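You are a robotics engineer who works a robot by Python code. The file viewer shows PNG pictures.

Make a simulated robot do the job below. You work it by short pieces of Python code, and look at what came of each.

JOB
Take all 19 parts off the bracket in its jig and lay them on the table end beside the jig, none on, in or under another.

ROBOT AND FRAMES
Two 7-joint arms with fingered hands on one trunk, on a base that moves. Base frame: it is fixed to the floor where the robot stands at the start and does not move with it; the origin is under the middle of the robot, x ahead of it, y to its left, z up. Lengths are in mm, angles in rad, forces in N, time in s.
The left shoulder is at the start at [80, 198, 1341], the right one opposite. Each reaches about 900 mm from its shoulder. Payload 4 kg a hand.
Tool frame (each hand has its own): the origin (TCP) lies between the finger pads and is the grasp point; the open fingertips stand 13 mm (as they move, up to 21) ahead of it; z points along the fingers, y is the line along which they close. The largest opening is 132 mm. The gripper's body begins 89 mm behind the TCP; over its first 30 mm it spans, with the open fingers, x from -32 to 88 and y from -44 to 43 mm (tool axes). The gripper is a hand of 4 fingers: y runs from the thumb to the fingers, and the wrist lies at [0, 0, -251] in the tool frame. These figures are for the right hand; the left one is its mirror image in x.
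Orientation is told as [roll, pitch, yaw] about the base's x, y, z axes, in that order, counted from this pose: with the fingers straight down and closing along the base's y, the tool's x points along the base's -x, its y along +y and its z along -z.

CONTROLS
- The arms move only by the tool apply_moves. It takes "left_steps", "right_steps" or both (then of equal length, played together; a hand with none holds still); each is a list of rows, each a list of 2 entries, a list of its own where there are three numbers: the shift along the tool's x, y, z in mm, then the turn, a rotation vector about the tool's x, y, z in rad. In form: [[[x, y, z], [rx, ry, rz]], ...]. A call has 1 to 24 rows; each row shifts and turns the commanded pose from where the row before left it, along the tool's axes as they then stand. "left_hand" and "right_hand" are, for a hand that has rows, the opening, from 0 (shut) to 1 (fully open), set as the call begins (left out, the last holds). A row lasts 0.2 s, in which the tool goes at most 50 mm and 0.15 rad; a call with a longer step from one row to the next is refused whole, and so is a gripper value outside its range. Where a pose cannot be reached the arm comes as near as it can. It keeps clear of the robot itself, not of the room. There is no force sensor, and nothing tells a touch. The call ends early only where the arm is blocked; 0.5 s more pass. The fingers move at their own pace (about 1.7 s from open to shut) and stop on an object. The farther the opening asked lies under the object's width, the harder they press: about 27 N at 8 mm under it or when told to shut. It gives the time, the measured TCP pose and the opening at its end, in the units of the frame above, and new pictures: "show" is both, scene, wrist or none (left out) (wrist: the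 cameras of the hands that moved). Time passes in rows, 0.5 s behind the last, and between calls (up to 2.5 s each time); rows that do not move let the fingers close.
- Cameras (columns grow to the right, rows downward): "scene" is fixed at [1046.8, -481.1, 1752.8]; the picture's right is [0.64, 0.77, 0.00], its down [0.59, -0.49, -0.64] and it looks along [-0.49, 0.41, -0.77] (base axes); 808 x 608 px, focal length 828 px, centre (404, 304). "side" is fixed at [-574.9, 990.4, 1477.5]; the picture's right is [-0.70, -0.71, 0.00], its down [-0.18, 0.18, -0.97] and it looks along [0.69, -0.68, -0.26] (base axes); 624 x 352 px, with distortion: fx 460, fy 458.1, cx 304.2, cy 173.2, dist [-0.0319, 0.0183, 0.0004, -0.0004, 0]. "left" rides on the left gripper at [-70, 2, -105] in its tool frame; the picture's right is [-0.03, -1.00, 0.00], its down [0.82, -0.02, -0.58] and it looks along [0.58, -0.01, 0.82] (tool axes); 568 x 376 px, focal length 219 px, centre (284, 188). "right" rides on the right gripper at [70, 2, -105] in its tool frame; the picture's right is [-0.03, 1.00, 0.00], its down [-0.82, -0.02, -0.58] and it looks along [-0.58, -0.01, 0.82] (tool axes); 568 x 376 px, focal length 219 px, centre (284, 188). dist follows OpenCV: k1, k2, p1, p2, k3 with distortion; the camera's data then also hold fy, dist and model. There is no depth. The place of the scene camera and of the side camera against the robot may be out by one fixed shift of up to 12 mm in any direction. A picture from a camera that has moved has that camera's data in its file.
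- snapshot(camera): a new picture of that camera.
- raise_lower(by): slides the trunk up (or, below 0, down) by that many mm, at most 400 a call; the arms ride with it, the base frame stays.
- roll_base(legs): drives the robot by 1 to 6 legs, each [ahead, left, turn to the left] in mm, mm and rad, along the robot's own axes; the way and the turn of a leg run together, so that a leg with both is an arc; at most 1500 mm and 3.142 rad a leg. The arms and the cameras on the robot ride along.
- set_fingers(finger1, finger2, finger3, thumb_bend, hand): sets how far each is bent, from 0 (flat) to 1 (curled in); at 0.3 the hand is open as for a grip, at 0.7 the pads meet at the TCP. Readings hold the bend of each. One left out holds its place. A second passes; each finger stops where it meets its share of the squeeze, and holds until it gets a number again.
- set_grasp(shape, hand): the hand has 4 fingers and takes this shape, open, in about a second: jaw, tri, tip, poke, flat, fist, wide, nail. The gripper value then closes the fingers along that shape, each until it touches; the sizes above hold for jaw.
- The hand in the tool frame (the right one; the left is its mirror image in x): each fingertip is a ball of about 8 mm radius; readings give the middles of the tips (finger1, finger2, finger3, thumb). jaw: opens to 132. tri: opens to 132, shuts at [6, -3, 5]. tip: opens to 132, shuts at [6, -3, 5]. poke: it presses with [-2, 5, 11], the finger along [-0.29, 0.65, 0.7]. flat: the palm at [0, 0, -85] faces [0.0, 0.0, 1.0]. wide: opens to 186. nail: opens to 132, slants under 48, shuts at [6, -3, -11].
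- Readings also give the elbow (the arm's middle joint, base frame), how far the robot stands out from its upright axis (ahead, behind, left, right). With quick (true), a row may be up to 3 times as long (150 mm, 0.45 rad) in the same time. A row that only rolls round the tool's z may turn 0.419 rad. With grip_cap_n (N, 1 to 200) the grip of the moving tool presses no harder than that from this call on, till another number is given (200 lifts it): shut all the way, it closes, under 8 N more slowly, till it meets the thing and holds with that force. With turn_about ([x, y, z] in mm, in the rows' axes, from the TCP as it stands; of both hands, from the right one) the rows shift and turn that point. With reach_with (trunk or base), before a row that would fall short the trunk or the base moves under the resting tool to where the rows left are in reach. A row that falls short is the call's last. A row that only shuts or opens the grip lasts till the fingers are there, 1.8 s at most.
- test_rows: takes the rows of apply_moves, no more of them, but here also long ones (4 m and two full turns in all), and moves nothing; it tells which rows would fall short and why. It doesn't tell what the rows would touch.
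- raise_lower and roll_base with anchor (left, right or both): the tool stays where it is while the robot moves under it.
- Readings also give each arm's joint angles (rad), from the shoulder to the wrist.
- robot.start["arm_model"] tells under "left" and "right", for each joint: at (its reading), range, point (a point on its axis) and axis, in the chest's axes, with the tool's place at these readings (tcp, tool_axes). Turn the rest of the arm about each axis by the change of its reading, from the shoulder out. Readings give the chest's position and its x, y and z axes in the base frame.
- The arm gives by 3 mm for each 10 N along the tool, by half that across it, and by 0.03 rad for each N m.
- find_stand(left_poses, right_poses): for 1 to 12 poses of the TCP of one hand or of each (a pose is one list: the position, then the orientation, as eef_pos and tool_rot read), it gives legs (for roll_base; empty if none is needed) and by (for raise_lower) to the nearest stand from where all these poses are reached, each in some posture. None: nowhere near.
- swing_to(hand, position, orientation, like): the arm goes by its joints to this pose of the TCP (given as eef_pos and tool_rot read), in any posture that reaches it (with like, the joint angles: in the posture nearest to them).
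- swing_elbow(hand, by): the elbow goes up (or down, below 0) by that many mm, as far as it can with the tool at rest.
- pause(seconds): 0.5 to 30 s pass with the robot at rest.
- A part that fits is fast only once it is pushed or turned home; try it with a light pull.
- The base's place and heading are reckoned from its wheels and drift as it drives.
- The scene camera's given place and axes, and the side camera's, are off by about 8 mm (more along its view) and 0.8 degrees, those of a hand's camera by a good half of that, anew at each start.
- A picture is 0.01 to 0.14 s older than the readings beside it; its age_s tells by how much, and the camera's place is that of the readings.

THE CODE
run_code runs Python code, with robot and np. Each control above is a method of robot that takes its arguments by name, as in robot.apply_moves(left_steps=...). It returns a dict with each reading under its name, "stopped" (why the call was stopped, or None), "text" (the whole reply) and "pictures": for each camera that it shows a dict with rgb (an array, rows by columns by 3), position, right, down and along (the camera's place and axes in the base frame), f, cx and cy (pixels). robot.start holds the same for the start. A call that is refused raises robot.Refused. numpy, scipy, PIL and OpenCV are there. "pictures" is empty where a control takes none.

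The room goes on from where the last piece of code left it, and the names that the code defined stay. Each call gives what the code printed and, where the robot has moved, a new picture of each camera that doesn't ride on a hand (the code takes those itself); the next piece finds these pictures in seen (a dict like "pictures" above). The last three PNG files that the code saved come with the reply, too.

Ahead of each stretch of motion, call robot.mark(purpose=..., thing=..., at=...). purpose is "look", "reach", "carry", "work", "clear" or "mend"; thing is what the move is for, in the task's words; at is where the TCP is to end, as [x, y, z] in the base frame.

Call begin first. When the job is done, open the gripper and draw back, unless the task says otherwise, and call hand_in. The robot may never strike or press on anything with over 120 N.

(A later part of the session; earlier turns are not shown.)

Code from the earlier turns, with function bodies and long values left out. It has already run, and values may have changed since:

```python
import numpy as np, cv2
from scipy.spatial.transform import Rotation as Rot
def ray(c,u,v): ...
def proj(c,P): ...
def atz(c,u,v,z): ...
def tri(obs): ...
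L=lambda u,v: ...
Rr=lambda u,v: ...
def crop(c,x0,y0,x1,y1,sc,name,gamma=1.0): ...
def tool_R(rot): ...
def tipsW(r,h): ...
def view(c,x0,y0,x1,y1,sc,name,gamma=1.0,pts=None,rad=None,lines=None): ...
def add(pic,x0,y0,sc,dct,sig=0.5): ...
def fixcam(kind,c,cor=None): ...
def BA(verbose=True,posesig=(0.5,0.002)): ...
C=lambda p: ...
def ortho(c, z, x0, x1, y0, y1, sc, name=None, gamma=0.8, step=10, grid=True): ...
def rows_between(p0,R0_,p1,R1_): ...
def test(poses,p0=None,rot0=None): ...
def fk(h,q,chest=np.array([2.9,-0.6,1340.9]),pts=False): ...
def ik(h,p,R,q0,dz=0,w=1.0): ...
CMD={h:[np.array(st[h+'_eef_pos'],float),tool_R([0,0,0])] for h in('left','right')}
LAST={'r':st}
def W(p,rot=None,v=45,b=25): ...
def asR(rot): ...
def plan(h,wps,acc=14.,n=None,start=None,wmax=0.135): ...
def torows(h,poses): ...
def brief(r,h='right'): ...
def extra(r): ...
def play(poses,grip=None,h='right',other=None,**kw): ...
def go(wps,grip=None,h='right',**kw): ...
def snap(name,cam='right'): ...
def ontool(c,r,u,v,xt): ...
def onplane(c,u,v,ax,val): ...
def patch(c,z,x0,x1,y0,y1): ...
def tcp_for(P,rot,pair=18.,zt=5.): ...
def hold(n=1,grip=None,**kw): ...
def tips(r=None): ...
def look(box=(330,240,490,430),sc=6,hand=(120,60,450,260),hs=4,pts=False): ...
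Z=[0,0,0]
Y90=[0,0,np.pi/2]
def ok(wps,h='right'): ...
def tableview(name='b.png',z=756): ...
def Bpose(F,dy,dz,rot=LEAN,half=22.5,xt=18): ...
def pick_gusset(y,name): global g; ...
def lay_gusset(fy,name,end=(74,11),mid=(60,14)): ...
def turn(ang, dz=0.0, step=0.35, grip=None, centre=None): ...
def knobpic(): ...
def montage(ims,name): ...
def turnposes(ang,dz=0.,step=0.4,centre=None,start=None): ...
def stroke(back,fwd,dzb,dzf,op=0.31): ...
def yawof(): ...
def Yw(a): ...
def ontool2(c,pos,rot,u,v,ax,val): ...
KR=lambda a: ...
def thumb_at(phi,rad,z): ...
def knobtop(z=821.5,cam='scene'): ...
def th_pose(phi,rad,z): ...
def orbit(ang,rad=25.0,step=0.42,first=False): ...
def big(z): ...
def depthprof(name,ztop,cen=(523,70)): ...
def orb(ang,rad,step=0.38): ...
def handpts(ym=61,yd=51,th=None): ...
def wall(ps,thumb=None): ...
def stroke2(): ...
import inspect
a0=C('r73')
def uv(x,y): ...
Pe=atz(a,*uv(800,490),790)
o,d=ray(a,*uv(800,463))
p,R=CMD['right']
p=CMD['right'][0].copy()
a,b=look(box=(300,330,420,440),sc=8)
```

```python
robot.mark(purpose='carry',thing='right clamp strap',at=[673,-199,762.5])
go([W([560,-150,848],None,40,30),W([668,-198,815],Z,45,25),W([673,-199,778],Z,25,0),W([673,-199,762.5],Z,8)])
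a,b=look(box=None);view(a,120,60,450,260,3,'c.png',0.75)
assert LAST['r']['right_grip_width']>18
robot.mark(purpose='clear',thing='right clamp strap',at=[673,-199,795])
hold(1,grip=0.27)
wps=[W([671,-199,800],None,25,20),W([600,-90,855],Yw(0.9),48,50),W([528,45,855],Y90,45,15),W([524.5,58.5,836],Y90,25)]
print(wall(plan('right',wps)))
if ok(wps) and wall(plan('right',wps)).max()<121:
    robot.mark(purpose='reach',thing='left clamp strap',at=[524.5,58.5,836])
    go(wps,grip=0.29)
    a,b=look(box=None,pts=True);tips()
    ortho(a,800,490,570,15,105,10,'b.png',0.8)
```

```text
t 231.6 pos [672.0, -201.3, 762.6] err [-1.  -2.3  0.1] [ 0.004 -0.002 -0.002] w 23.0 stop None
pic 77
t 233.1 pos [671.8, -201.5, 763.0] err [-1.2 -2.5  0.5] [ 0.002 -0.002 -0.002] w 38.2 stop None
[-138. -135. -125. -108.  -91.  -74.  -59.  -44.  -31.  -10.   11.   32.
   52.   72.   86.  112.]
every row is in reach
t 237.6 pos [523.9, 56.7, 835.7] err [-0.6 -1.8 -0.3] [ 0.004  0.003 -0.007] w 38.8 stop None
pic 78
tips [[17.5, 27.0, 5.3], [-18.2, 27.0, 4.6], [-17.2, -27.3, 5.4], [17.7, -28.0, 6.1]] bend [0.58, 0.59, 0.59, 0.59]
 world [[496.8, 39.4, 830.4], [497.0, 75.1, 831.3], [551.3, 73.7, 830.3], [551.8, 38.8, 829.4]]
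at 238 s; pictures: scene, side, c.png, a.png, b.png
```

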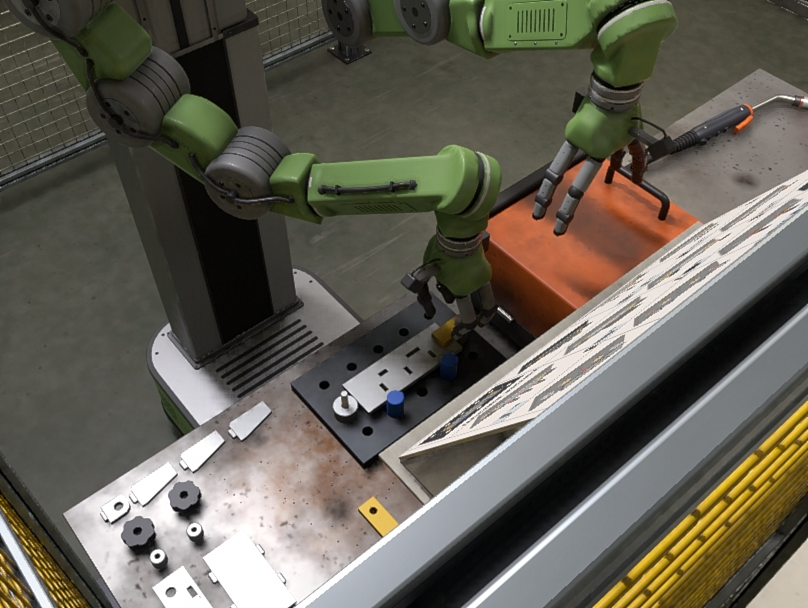

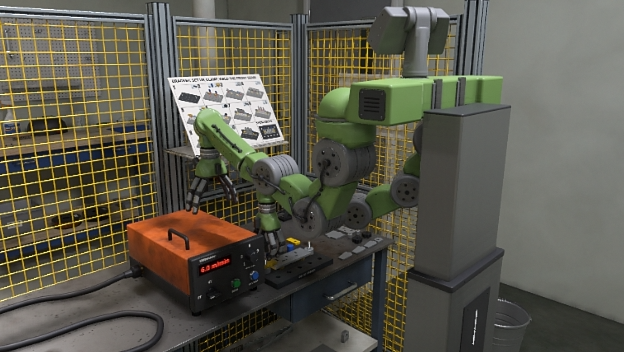

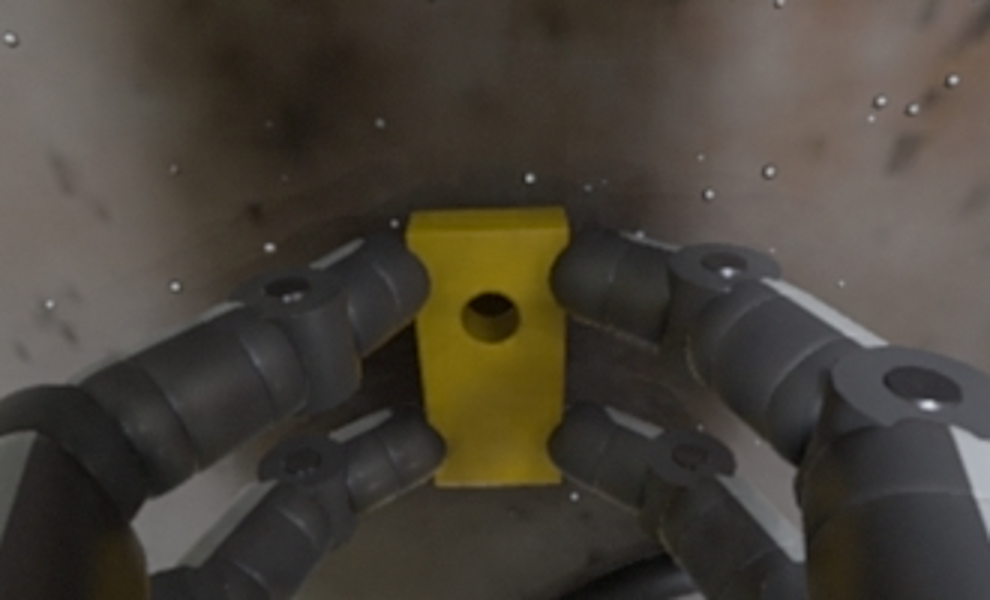

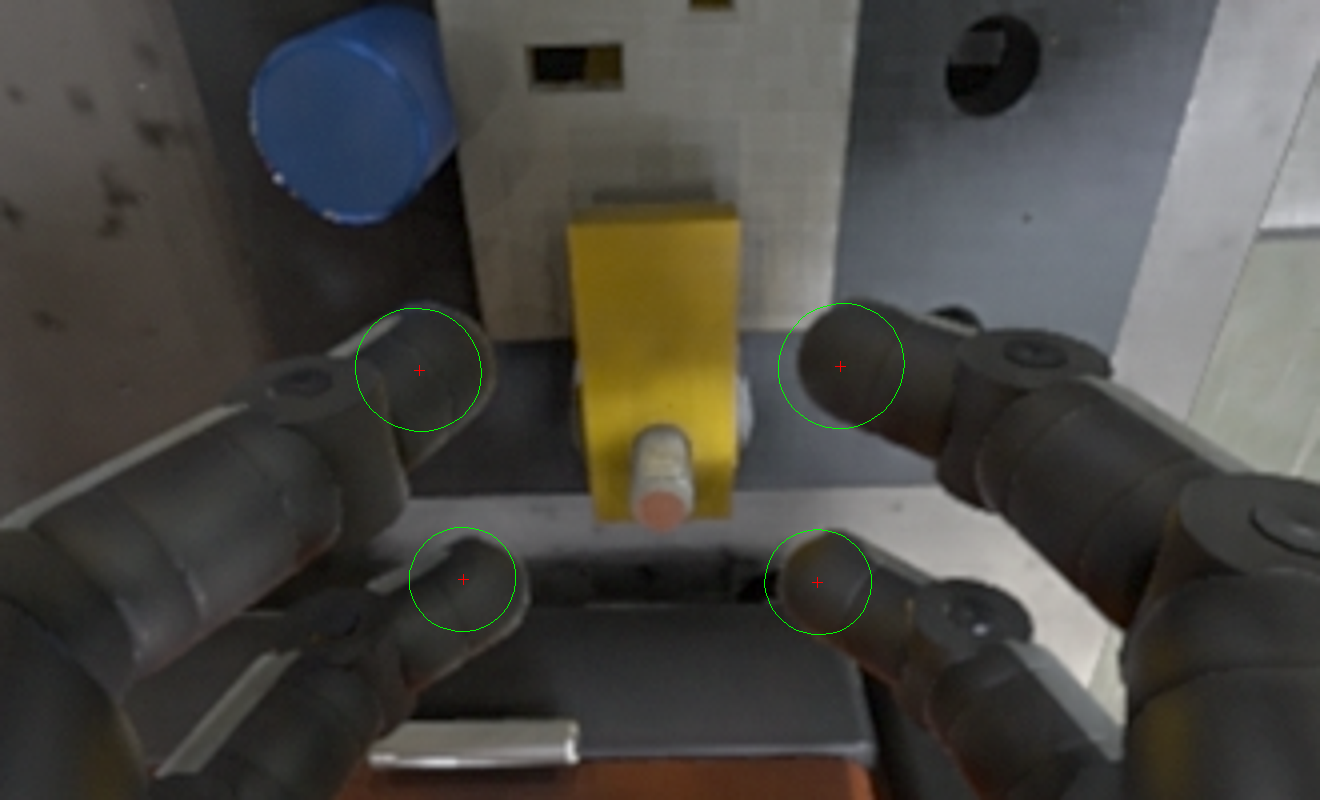

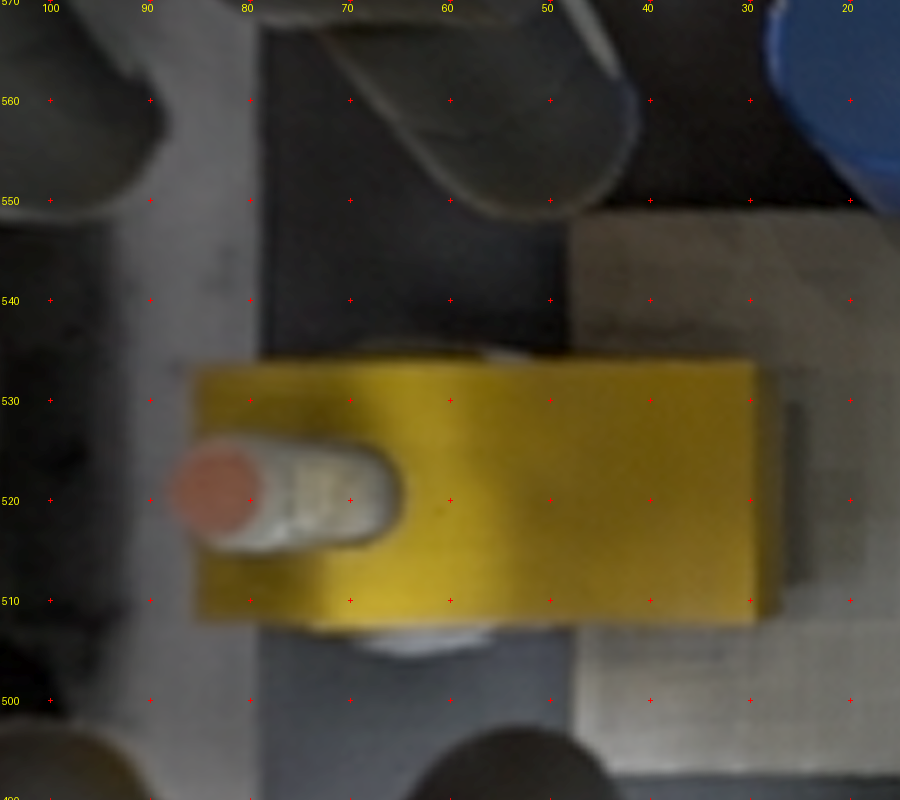

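```python
robot.mark(purpose='reach',thing='left clamp strap',at=[524.6,59.5,800.5])
go([W([524.6,59.5,808],Y90,16,0),W([524.6,59.5,800.5],Y90,6)])
r=hold(2,grip=0);tips()
if r['right_grip_width']>22:
    p=CMD['right'][0].copy()
    robot.mark(purpose='carry',thing='left clamp strap',at=[599,-221,762.5])
    go([W(p+[-0.5,-1,14],None,5,0),W(p+[-0.5,-1,43],None,10)])
    tips()
a,b=look(box=(400,280,520,390),sc=8)
tableview('c.png')
```

```text
t 238.8 pos [525.3, 57.7, 803.8] err [ 0.7 -1.8  3.3] [ 0.002  0.003 -0.007] w 38.3 stop None
t 239.9 pos [524.3, 58.0, 803.9] err [-0.3 -1.5  3.4] [ 0.002  0.004 -0.008] w 30.6 stop None
tips [[17.6, 23.4, 5.1], [-18.0, 21.1, 6.3], [-18.6, -18.9, 5.5], [19.1, -24.9, 4.9]] bend [0.61, 0.62, 0.63, 0.59]
 world [[500.7, 40.6, 798.9], [503.3, 76.2, 797.7], [543.3, 76.5, 798.4], [549.0, 38.7, 798.9]]
t 241.6 pos [522.8, 55.9, 843.7] err [-1.3 -2.6  0.2] [ 0.004  0.003 -0.008] w 2.5 stop None
tips [[17.9, 5.9, 5.6], [-17.9, 7.6, 5.9], [-18.3, -7.6, 5.2], [19.4, -11.5, 5.3]] bend [0.71, 0.7, 0.7, 0.68]
 world [[516.7, 38.1, 838.0], [515.3, 73.9, 837.9], [530.5, 74.2, 838.6], [534.1, 36.4, 838.3]]
pic 79
at 242 s; pictures: scene, side, a.png, b.png, c.png
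```

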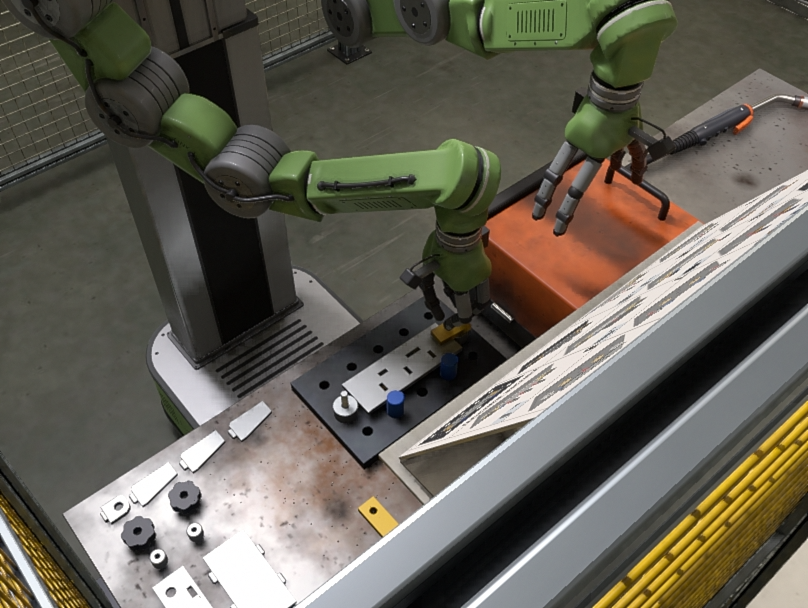

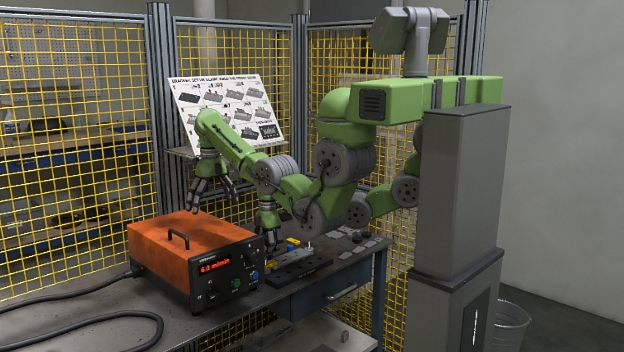

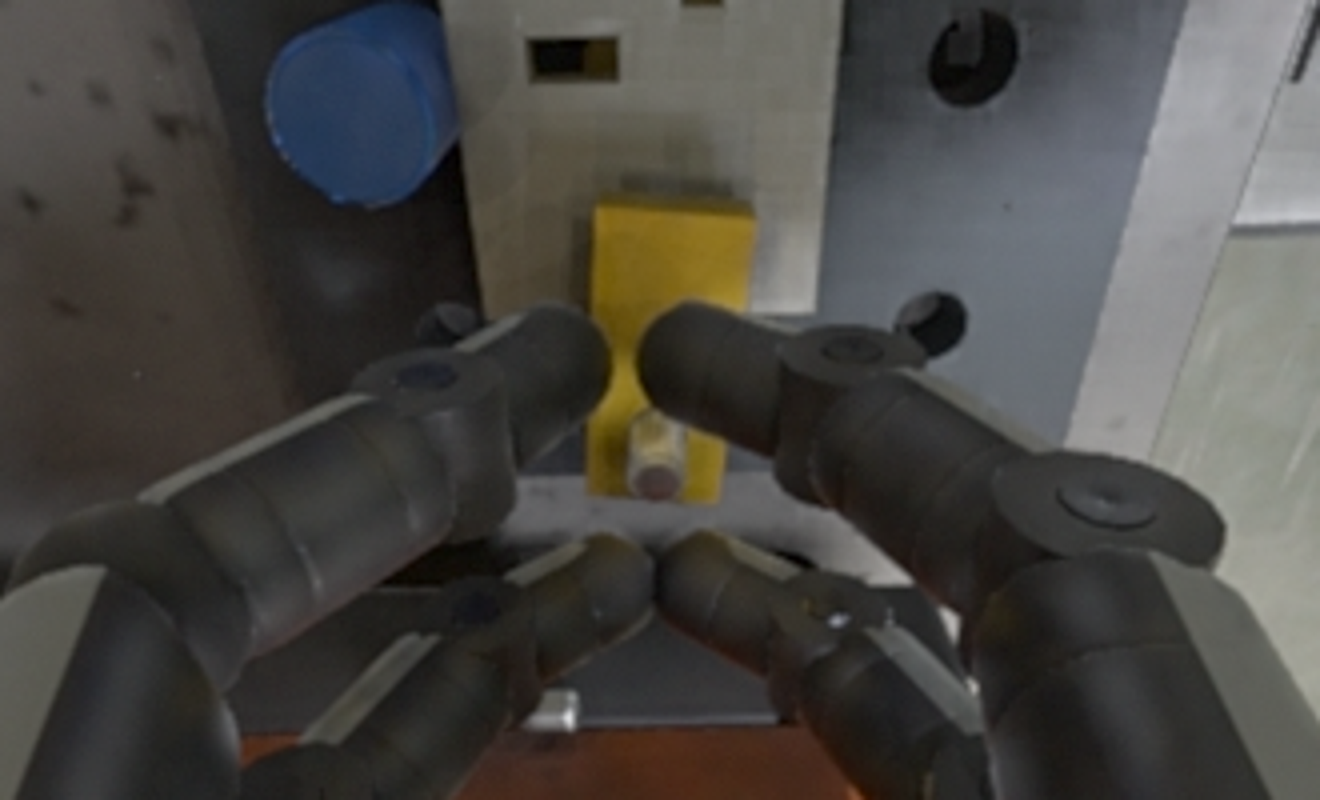

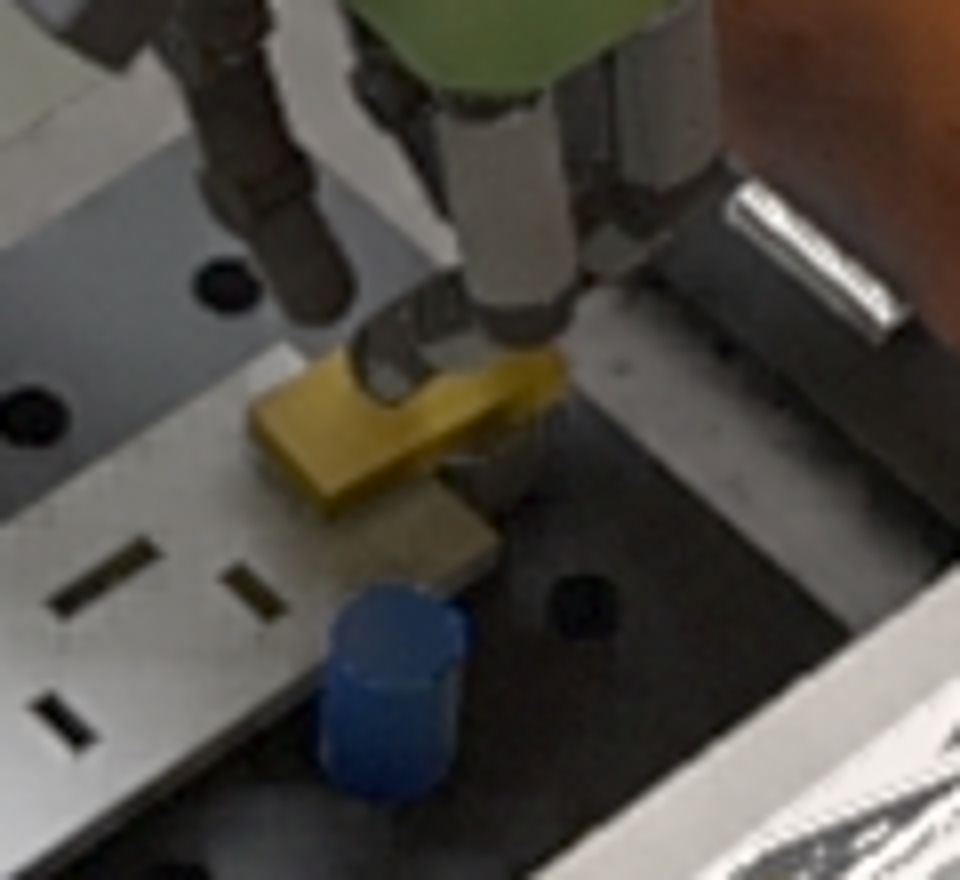

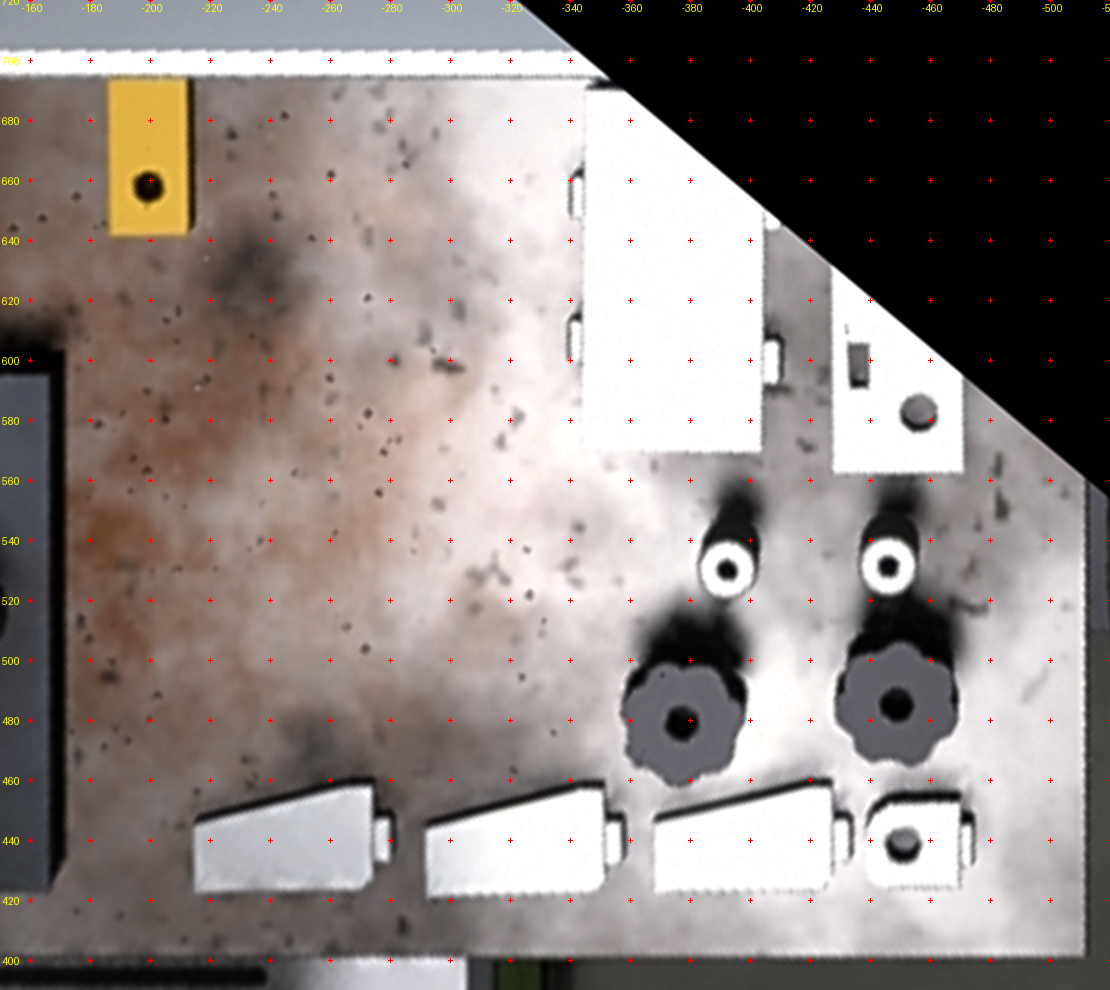

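```python
a=LAST['cr']
P=np.array([atz(a,*uv(*q),800) for q in [(595,206),(757,216),(589,494),(720,502)]]);print(P.round(1))
d=(P[0]+P[1]-P[2]-P[3])/2;print('yaw',np.degrees(np.arctan2(-d[1],-d[0])),P.mean(0))
a0=C('r78');P0=np.array([atz(a0,*uv(*q),800) for q in [(568,224),(740,220),(595,520),(732,517)]]);d0=(P0[0]+P0[1]-P0[2]-P0[3])/2;print('yaw before',np.degrees(np.arctan2(-d0[1],-d0[0])),P0.mean(0))
```

```text
[[528.8  29.3 800. ]
 [503.1  31.7 800. ]
 [533.9  84.3 800. ]
 [508.4  87.  800. ]]
yaw 84.65460154199104 [518.56365955  58.09184714 800.        ]
yaw before 90.16789229694602 [520.61758761  57.22019085 800.        ]
at 242 s; pictures: none, as the robot has not moved
```

```python
YA=Yw(np.radians(85.2))
wps=[W([523.2,59.3,826],YA,6,0),W([523.2,59.3,808],YA,12,0),W([523.2,59.3,802.8],YA,5)]
print(wall(plan('right',wps)))
robot.mark(purpose='mend',thing='left clamp strap',at=[523.2,59.3,802.8])
r=go(wps,grip=0.28)
r=hold(2,grip=0);tips()
a,b=look(box=(400,280,520,390),sc=8)
view(a,230,120,340,240,10,'a.png',0.6)
```

```text
[112. 112. 113. 113. 113. 113.]
t 243.2 pos [522.3, 56.9, 803.9] err [-0.9 -2.4  1.1] [-0.001  0.003  0.004] w 37.2 stop None
t 244.1 pos [522.1, 56.9, 804.0] err [-1.1 -2.4  1.2] [-0.001  0.    -0.005] w 20.6 stop None
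tips [[17.6, 20.6, 4.4], [-18.0, 19.6, 5.6], [-17.5, -19.3, 5.4], [17.7, -18.8, 6.9]] bend [0.62, 0.63, 0.63, 0.64]
 world [[500.0, 41.2, 799.6], [504.2, 76.6, 798.4], [542.9, 72.6, 798.6], [539.3, 37.6, 797.1]]
pic 80
at 244 s; pictures: scene, side, b.png, a.png
```

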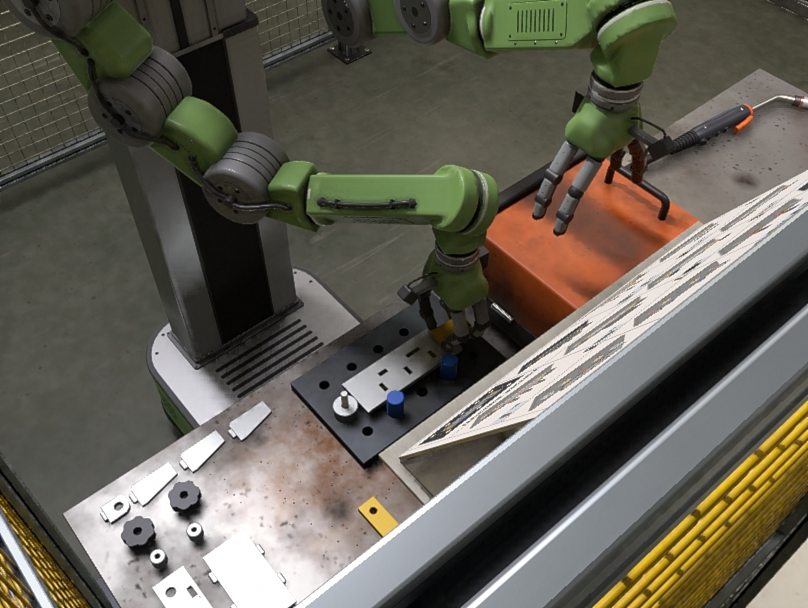

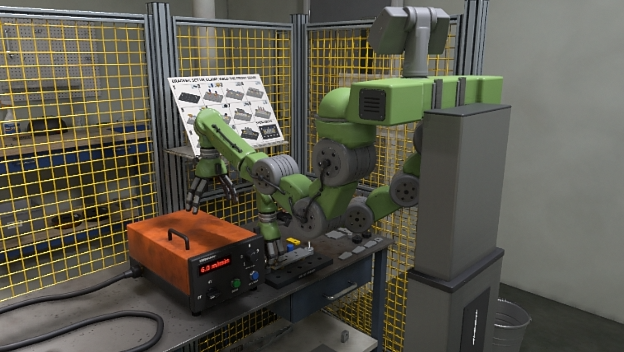

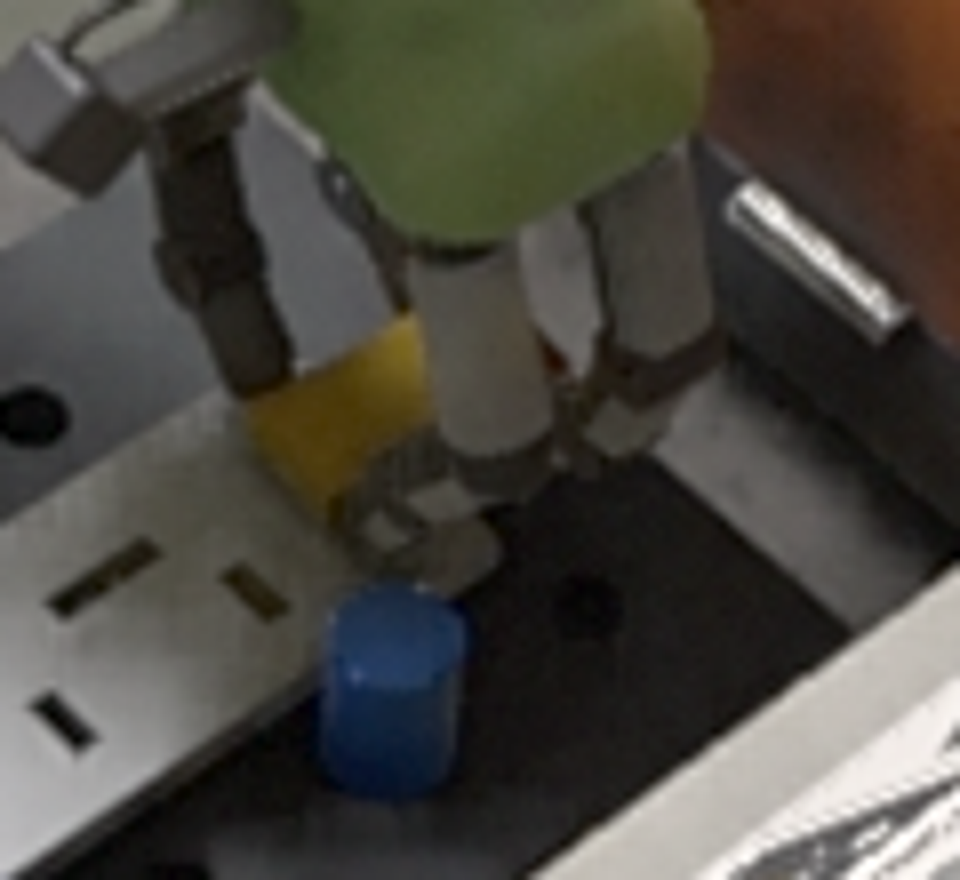

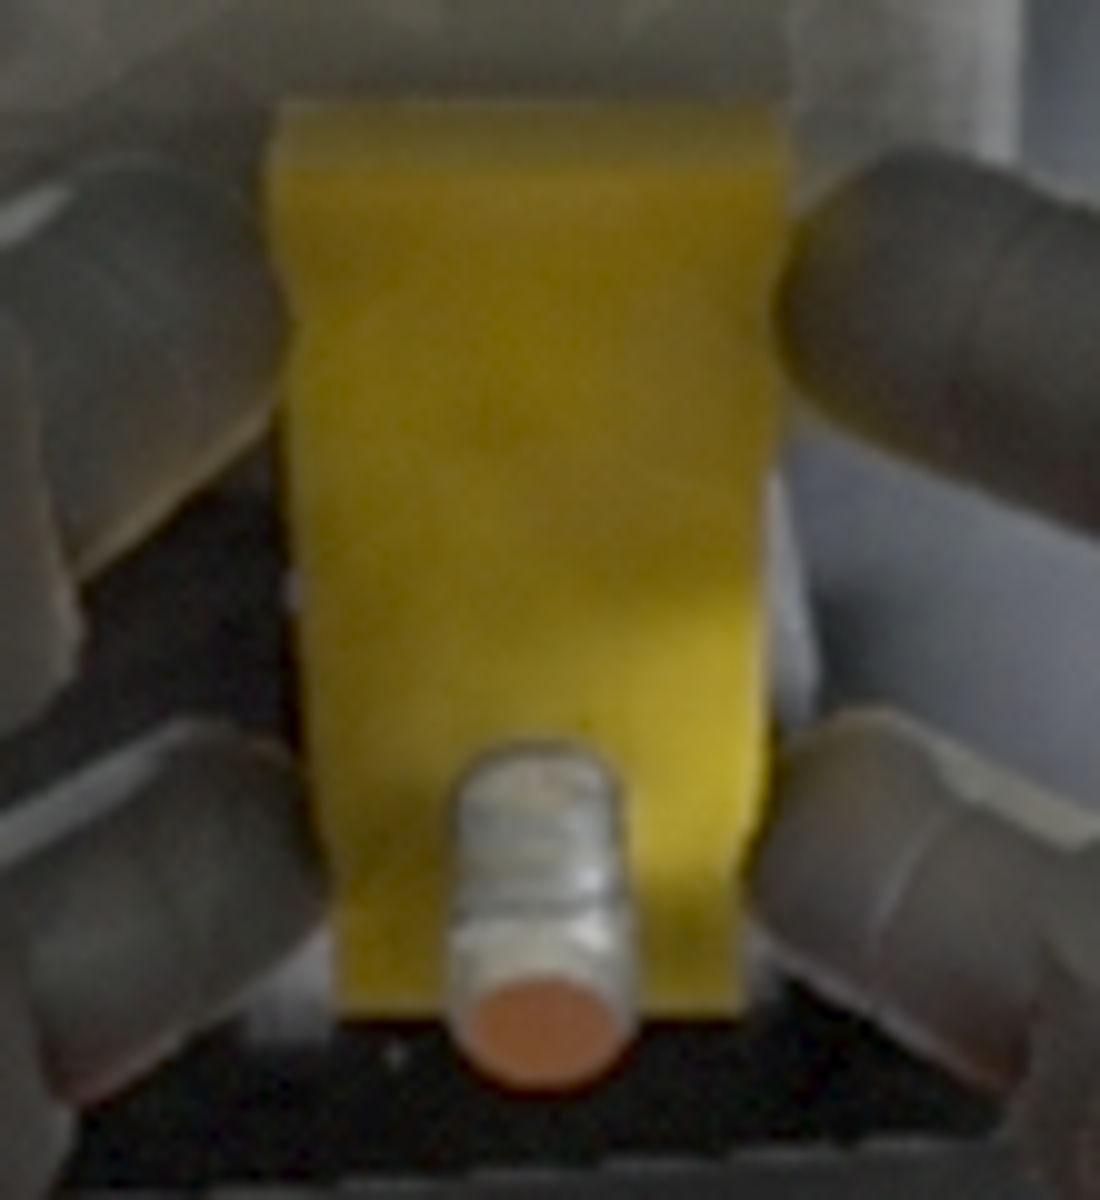

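```python
r=robot.snapshot(camera='right');print({k:r[k] for k in r if k.startswith('right_') and ('tips' in k or 'width' in k or 'bend' in k or 'pos' in k)}, r.get('time_s'))
a,b=look(box=None)
view(a,230,120,340,240,10,'a.png',0.6)
```

```text
{} None
pic 81
at 244 s; pictures: a.png
```

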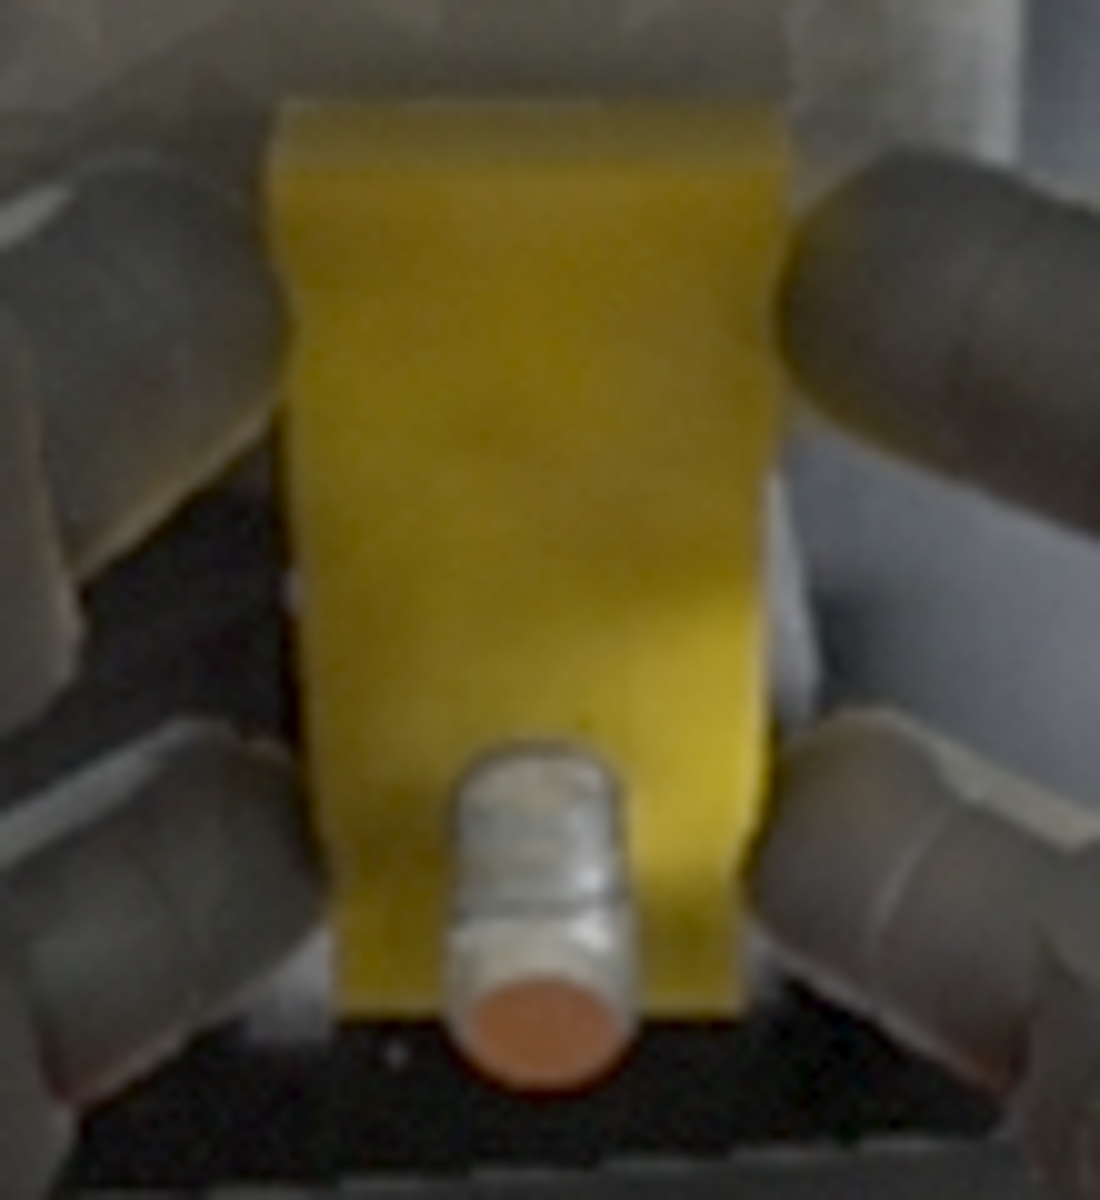

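```python
p=CMD['right'][0].copy()
robot.mark(purpose='carry',thing='left clamp strap',at=[599,-221,762.5])
go([W(p+[0,0,12],None,4,0),W(p+[0,0,41],None,9)],grip=0)
tips()
a,b=look(box=(400,280,520,390),sc=8)
view(a,230,120,340,240,10,'a.png',0.6)
```

```text
t 245.9 pos [523.2, 57.5, 844.4] err [ 0.  -1.8  0.6] [-0.002  0.004 -0.006] w 22.2 stop None
tips [[18.1, 18.7, 4.0], [-17.9, 18.1, 4.8], [-18.0, -18.4, 5.2], [19.4, -15.5, 4.1]] bend [0.64, 0.64, 0.64, 0.64]
 world [[502.9, 41.1, 840.5], [506.8, 76.9, 839.6], [543.1, 73.8, 839.1], [536.9, 36.8, 840.3]]
pic 82
at 246 s; pictures: scene, side, b.png, a.png
```

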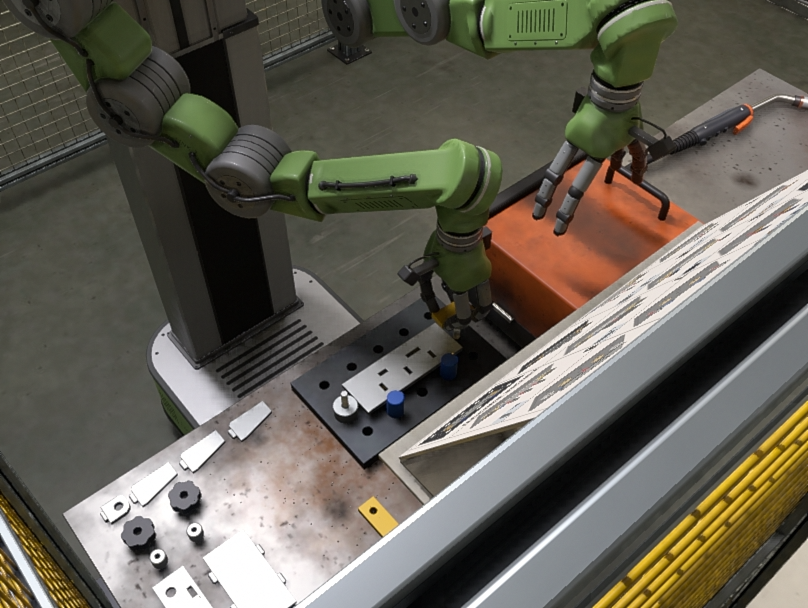

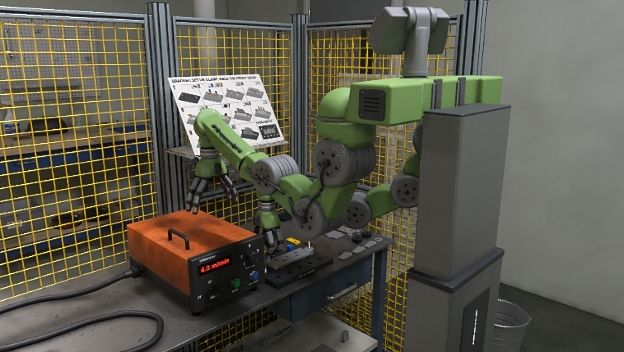

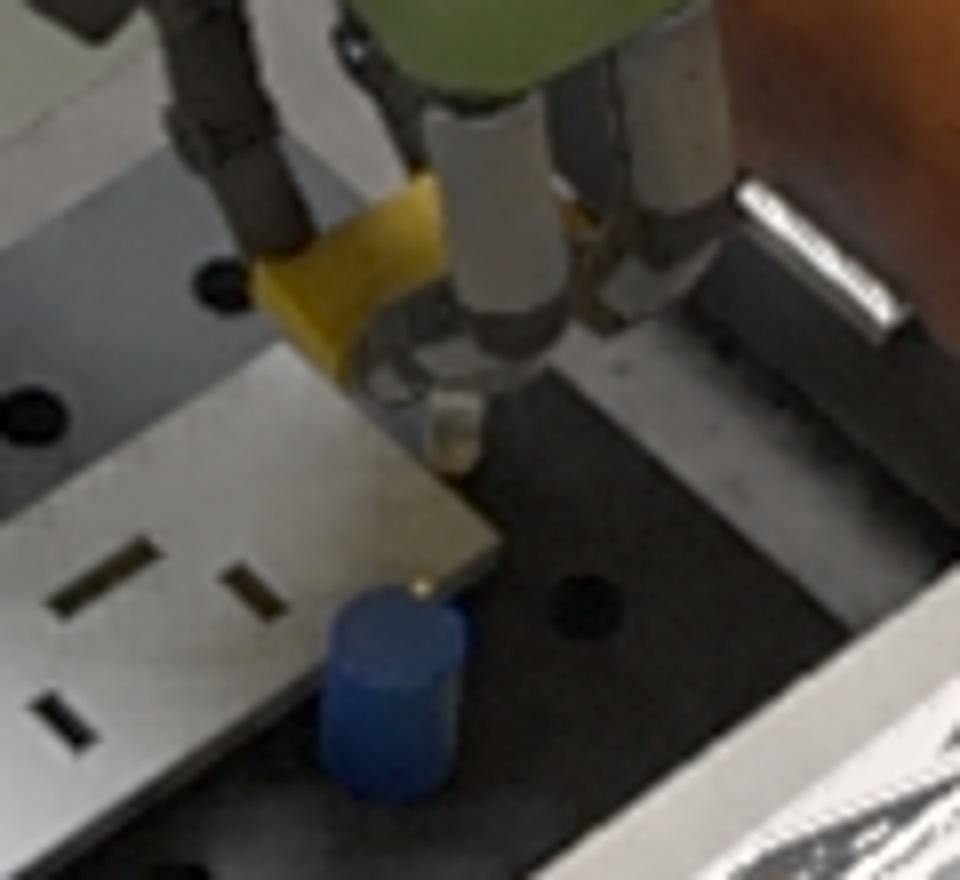

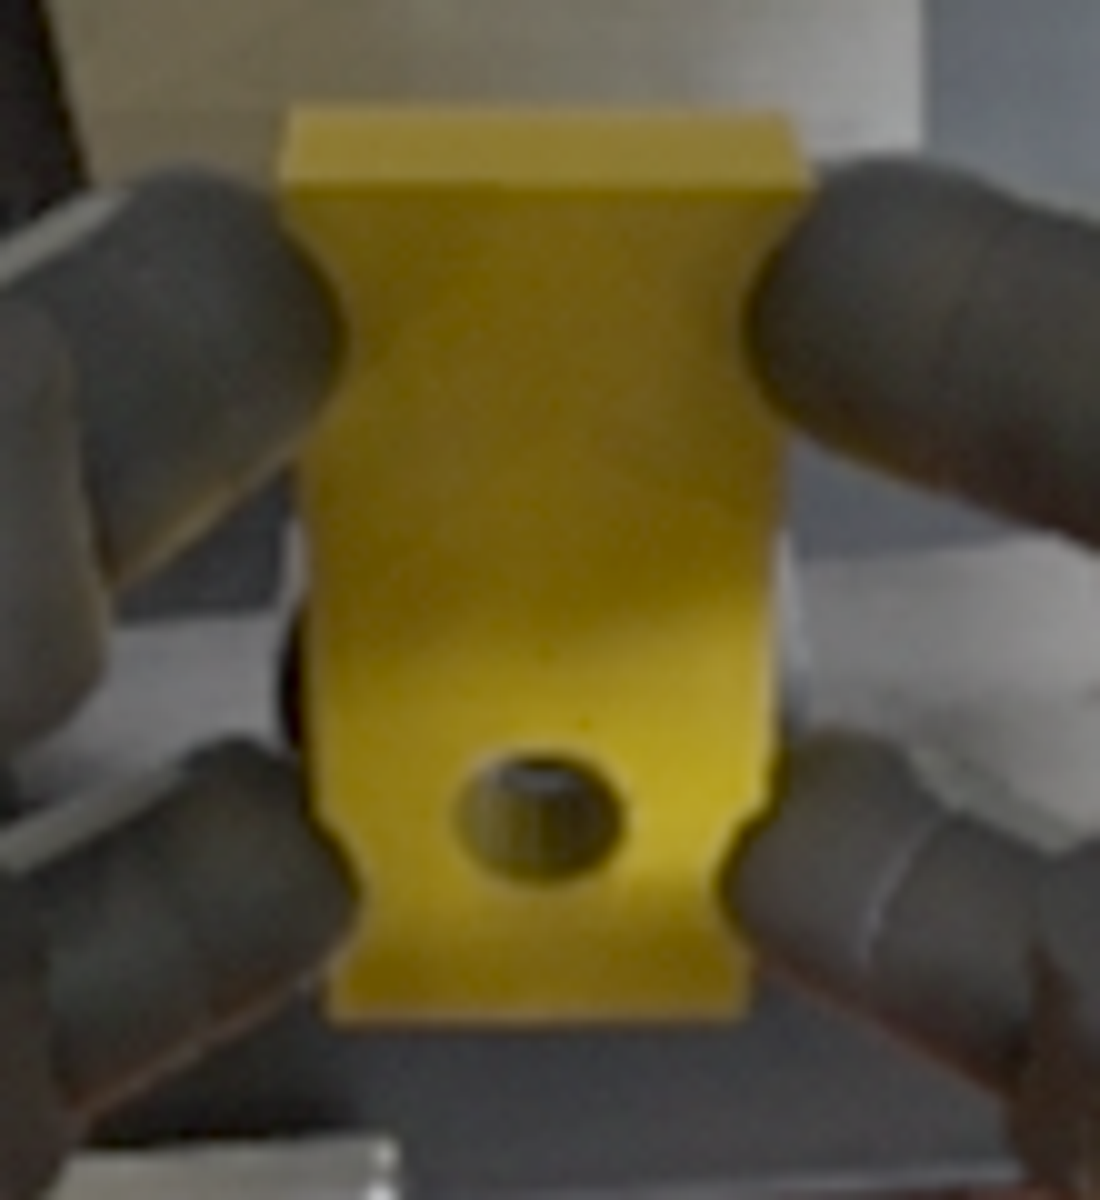

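```python
b=LAST['cs']
view(b,425,290,495,360,14,'a.png',0.5)
view(C('s80'),425,290,495,360,14,'b.png',0.5)
sd=snap('d82','side')
view(sd,250,215,320,280,14,'c.png',0.6)
print(proj(b,np.array([[523,70,770],[523,70,790],[523,70,818],[523,70,831],[523,70,841]])))
```

```text
[[456.56359437 336.50815333]
 [457.27774943 328.31384217]
 [458.30795192 316.49316026]
 [458.79877965 310.86133692]
 [459.18191884 306.46514629]]
at 246 s; pictures: a.png, b.png, c.png
```

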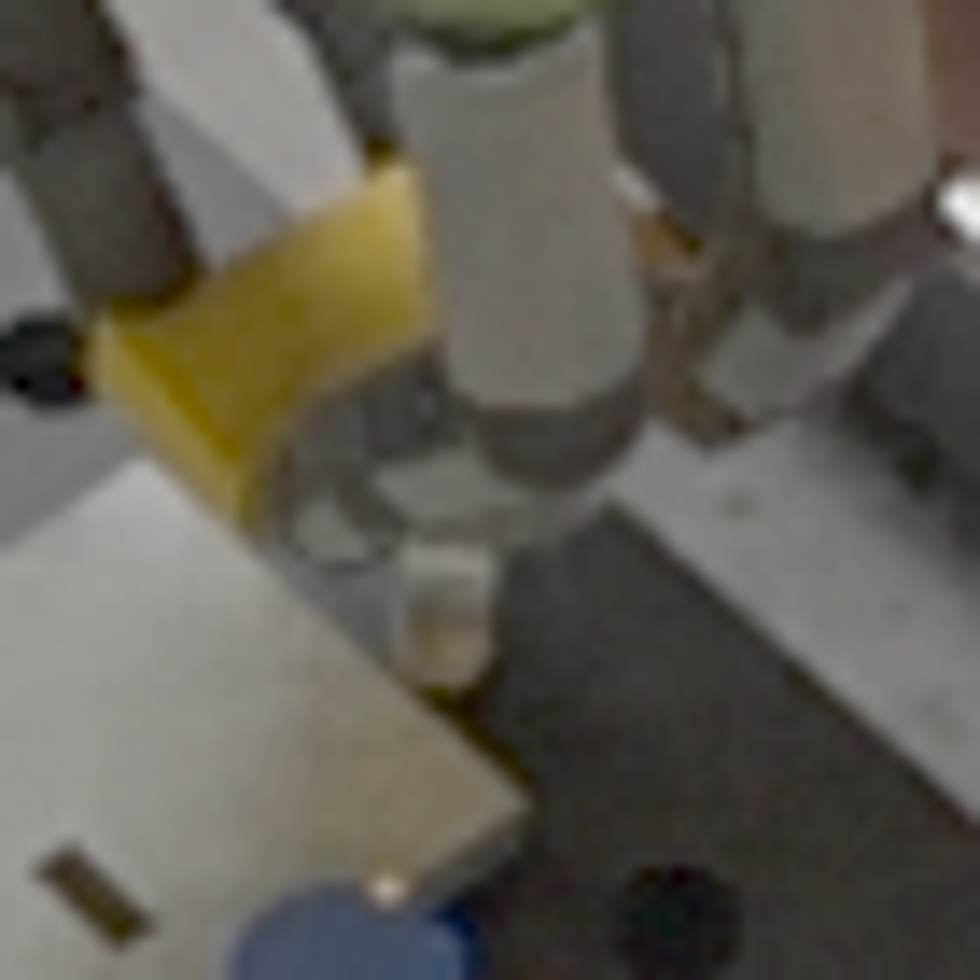

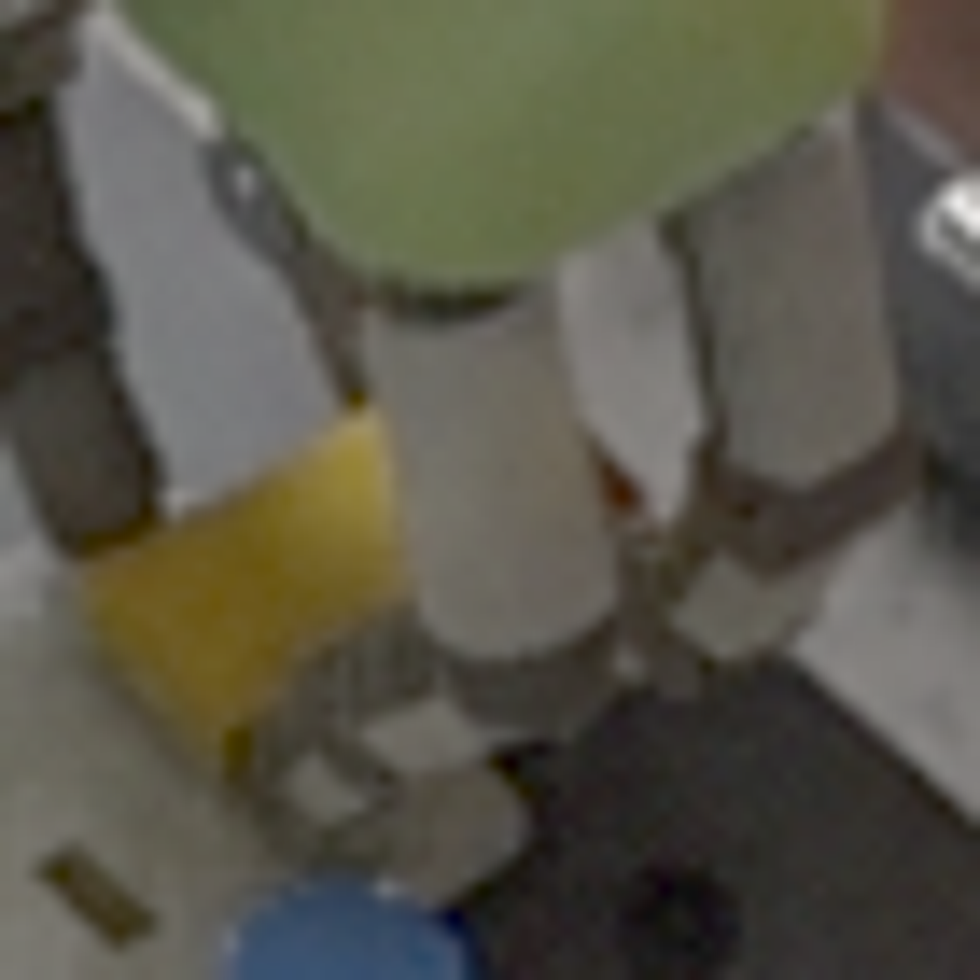

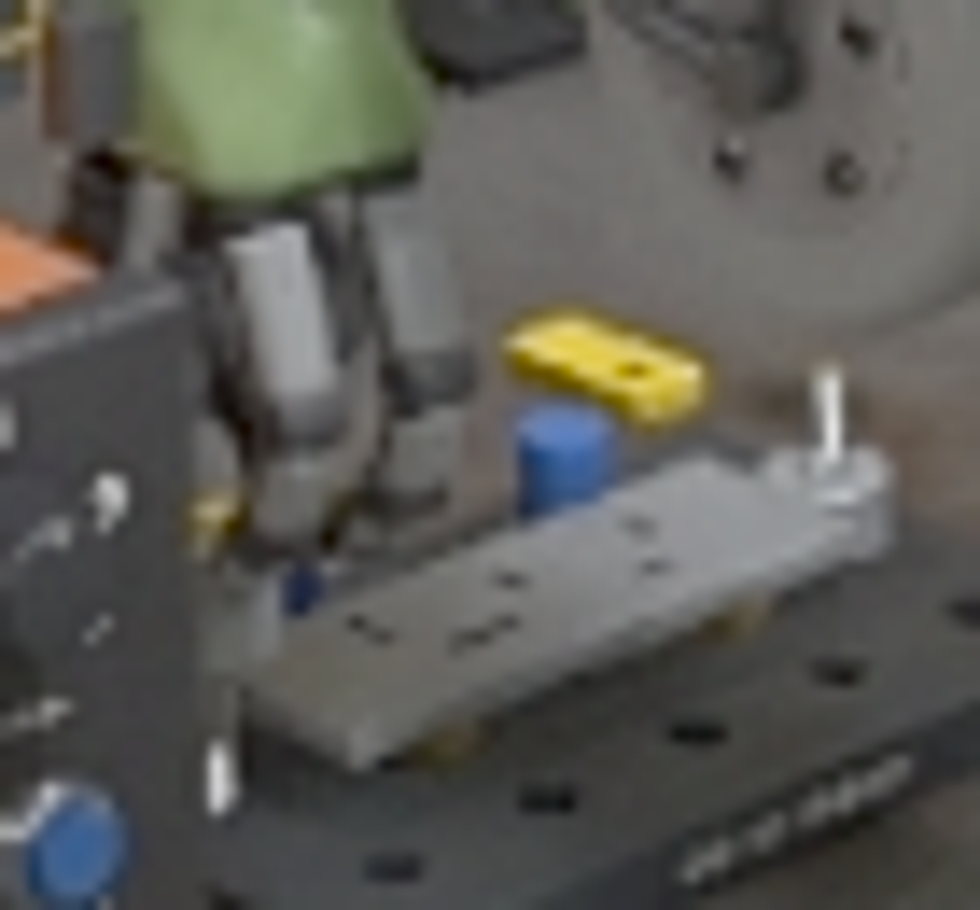

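```python
p=CMD['right'][0].copy()
robot.mark(purpose='mend',thing='left clamp strap',at=[p[0],p[1],797.5])
YT=[0,0.0,np.radians(85.2)]
# small tilt so that the stud end of the strap is the lower one
Rt=asR(YA)@Rot.from_rotvec([0,0.015,0]).as_matrix();print('far pair dz',(Rt@np.array([-18,0,0]))[2])
if (Rt@np.array([-18,0,0]))[2]>0: Rt=asR(YA)@Rot.from_rotvec([0,-0.015,0]).as_matrix()
ps=plan('right',[W([p[0],p[1],808],None,9,0),W([p[0],p[1],804],None,4)])
ps+=[(np.array([p[0],p[1],z]),Rt) for z in (801.5,799,797.5)]
play(ps);tips()
a,b=look(box=(425,290,495,360),sc=14)
view(a,230,120,340,240,10,'a.png',0.6)
```

```text
far pair dz -0.26998987511390565
t 248.4 pos [522.2, 57.2, 803.2] err [-1.  -2.1  5.7] [ 0.006 -0.005 -0.007] w 22.1 stop None
tips [[18.1, 18.7, 4.0], [-17.6, 19.2, 4.9], [-17.9, -17.6, 4.1], [19.4, -15.5, 4.1]] bend [0.64, 0.64, 0.65, 0.64]
 world [[501.9, 40.8, 799.3], [504.7, 76.4, 798.1], [541.4, 73.4, 799.0], [535.9, 36.4, 799.3]]
pic 83
at 248 s; pictures: scene, side, b.png, a.png
```

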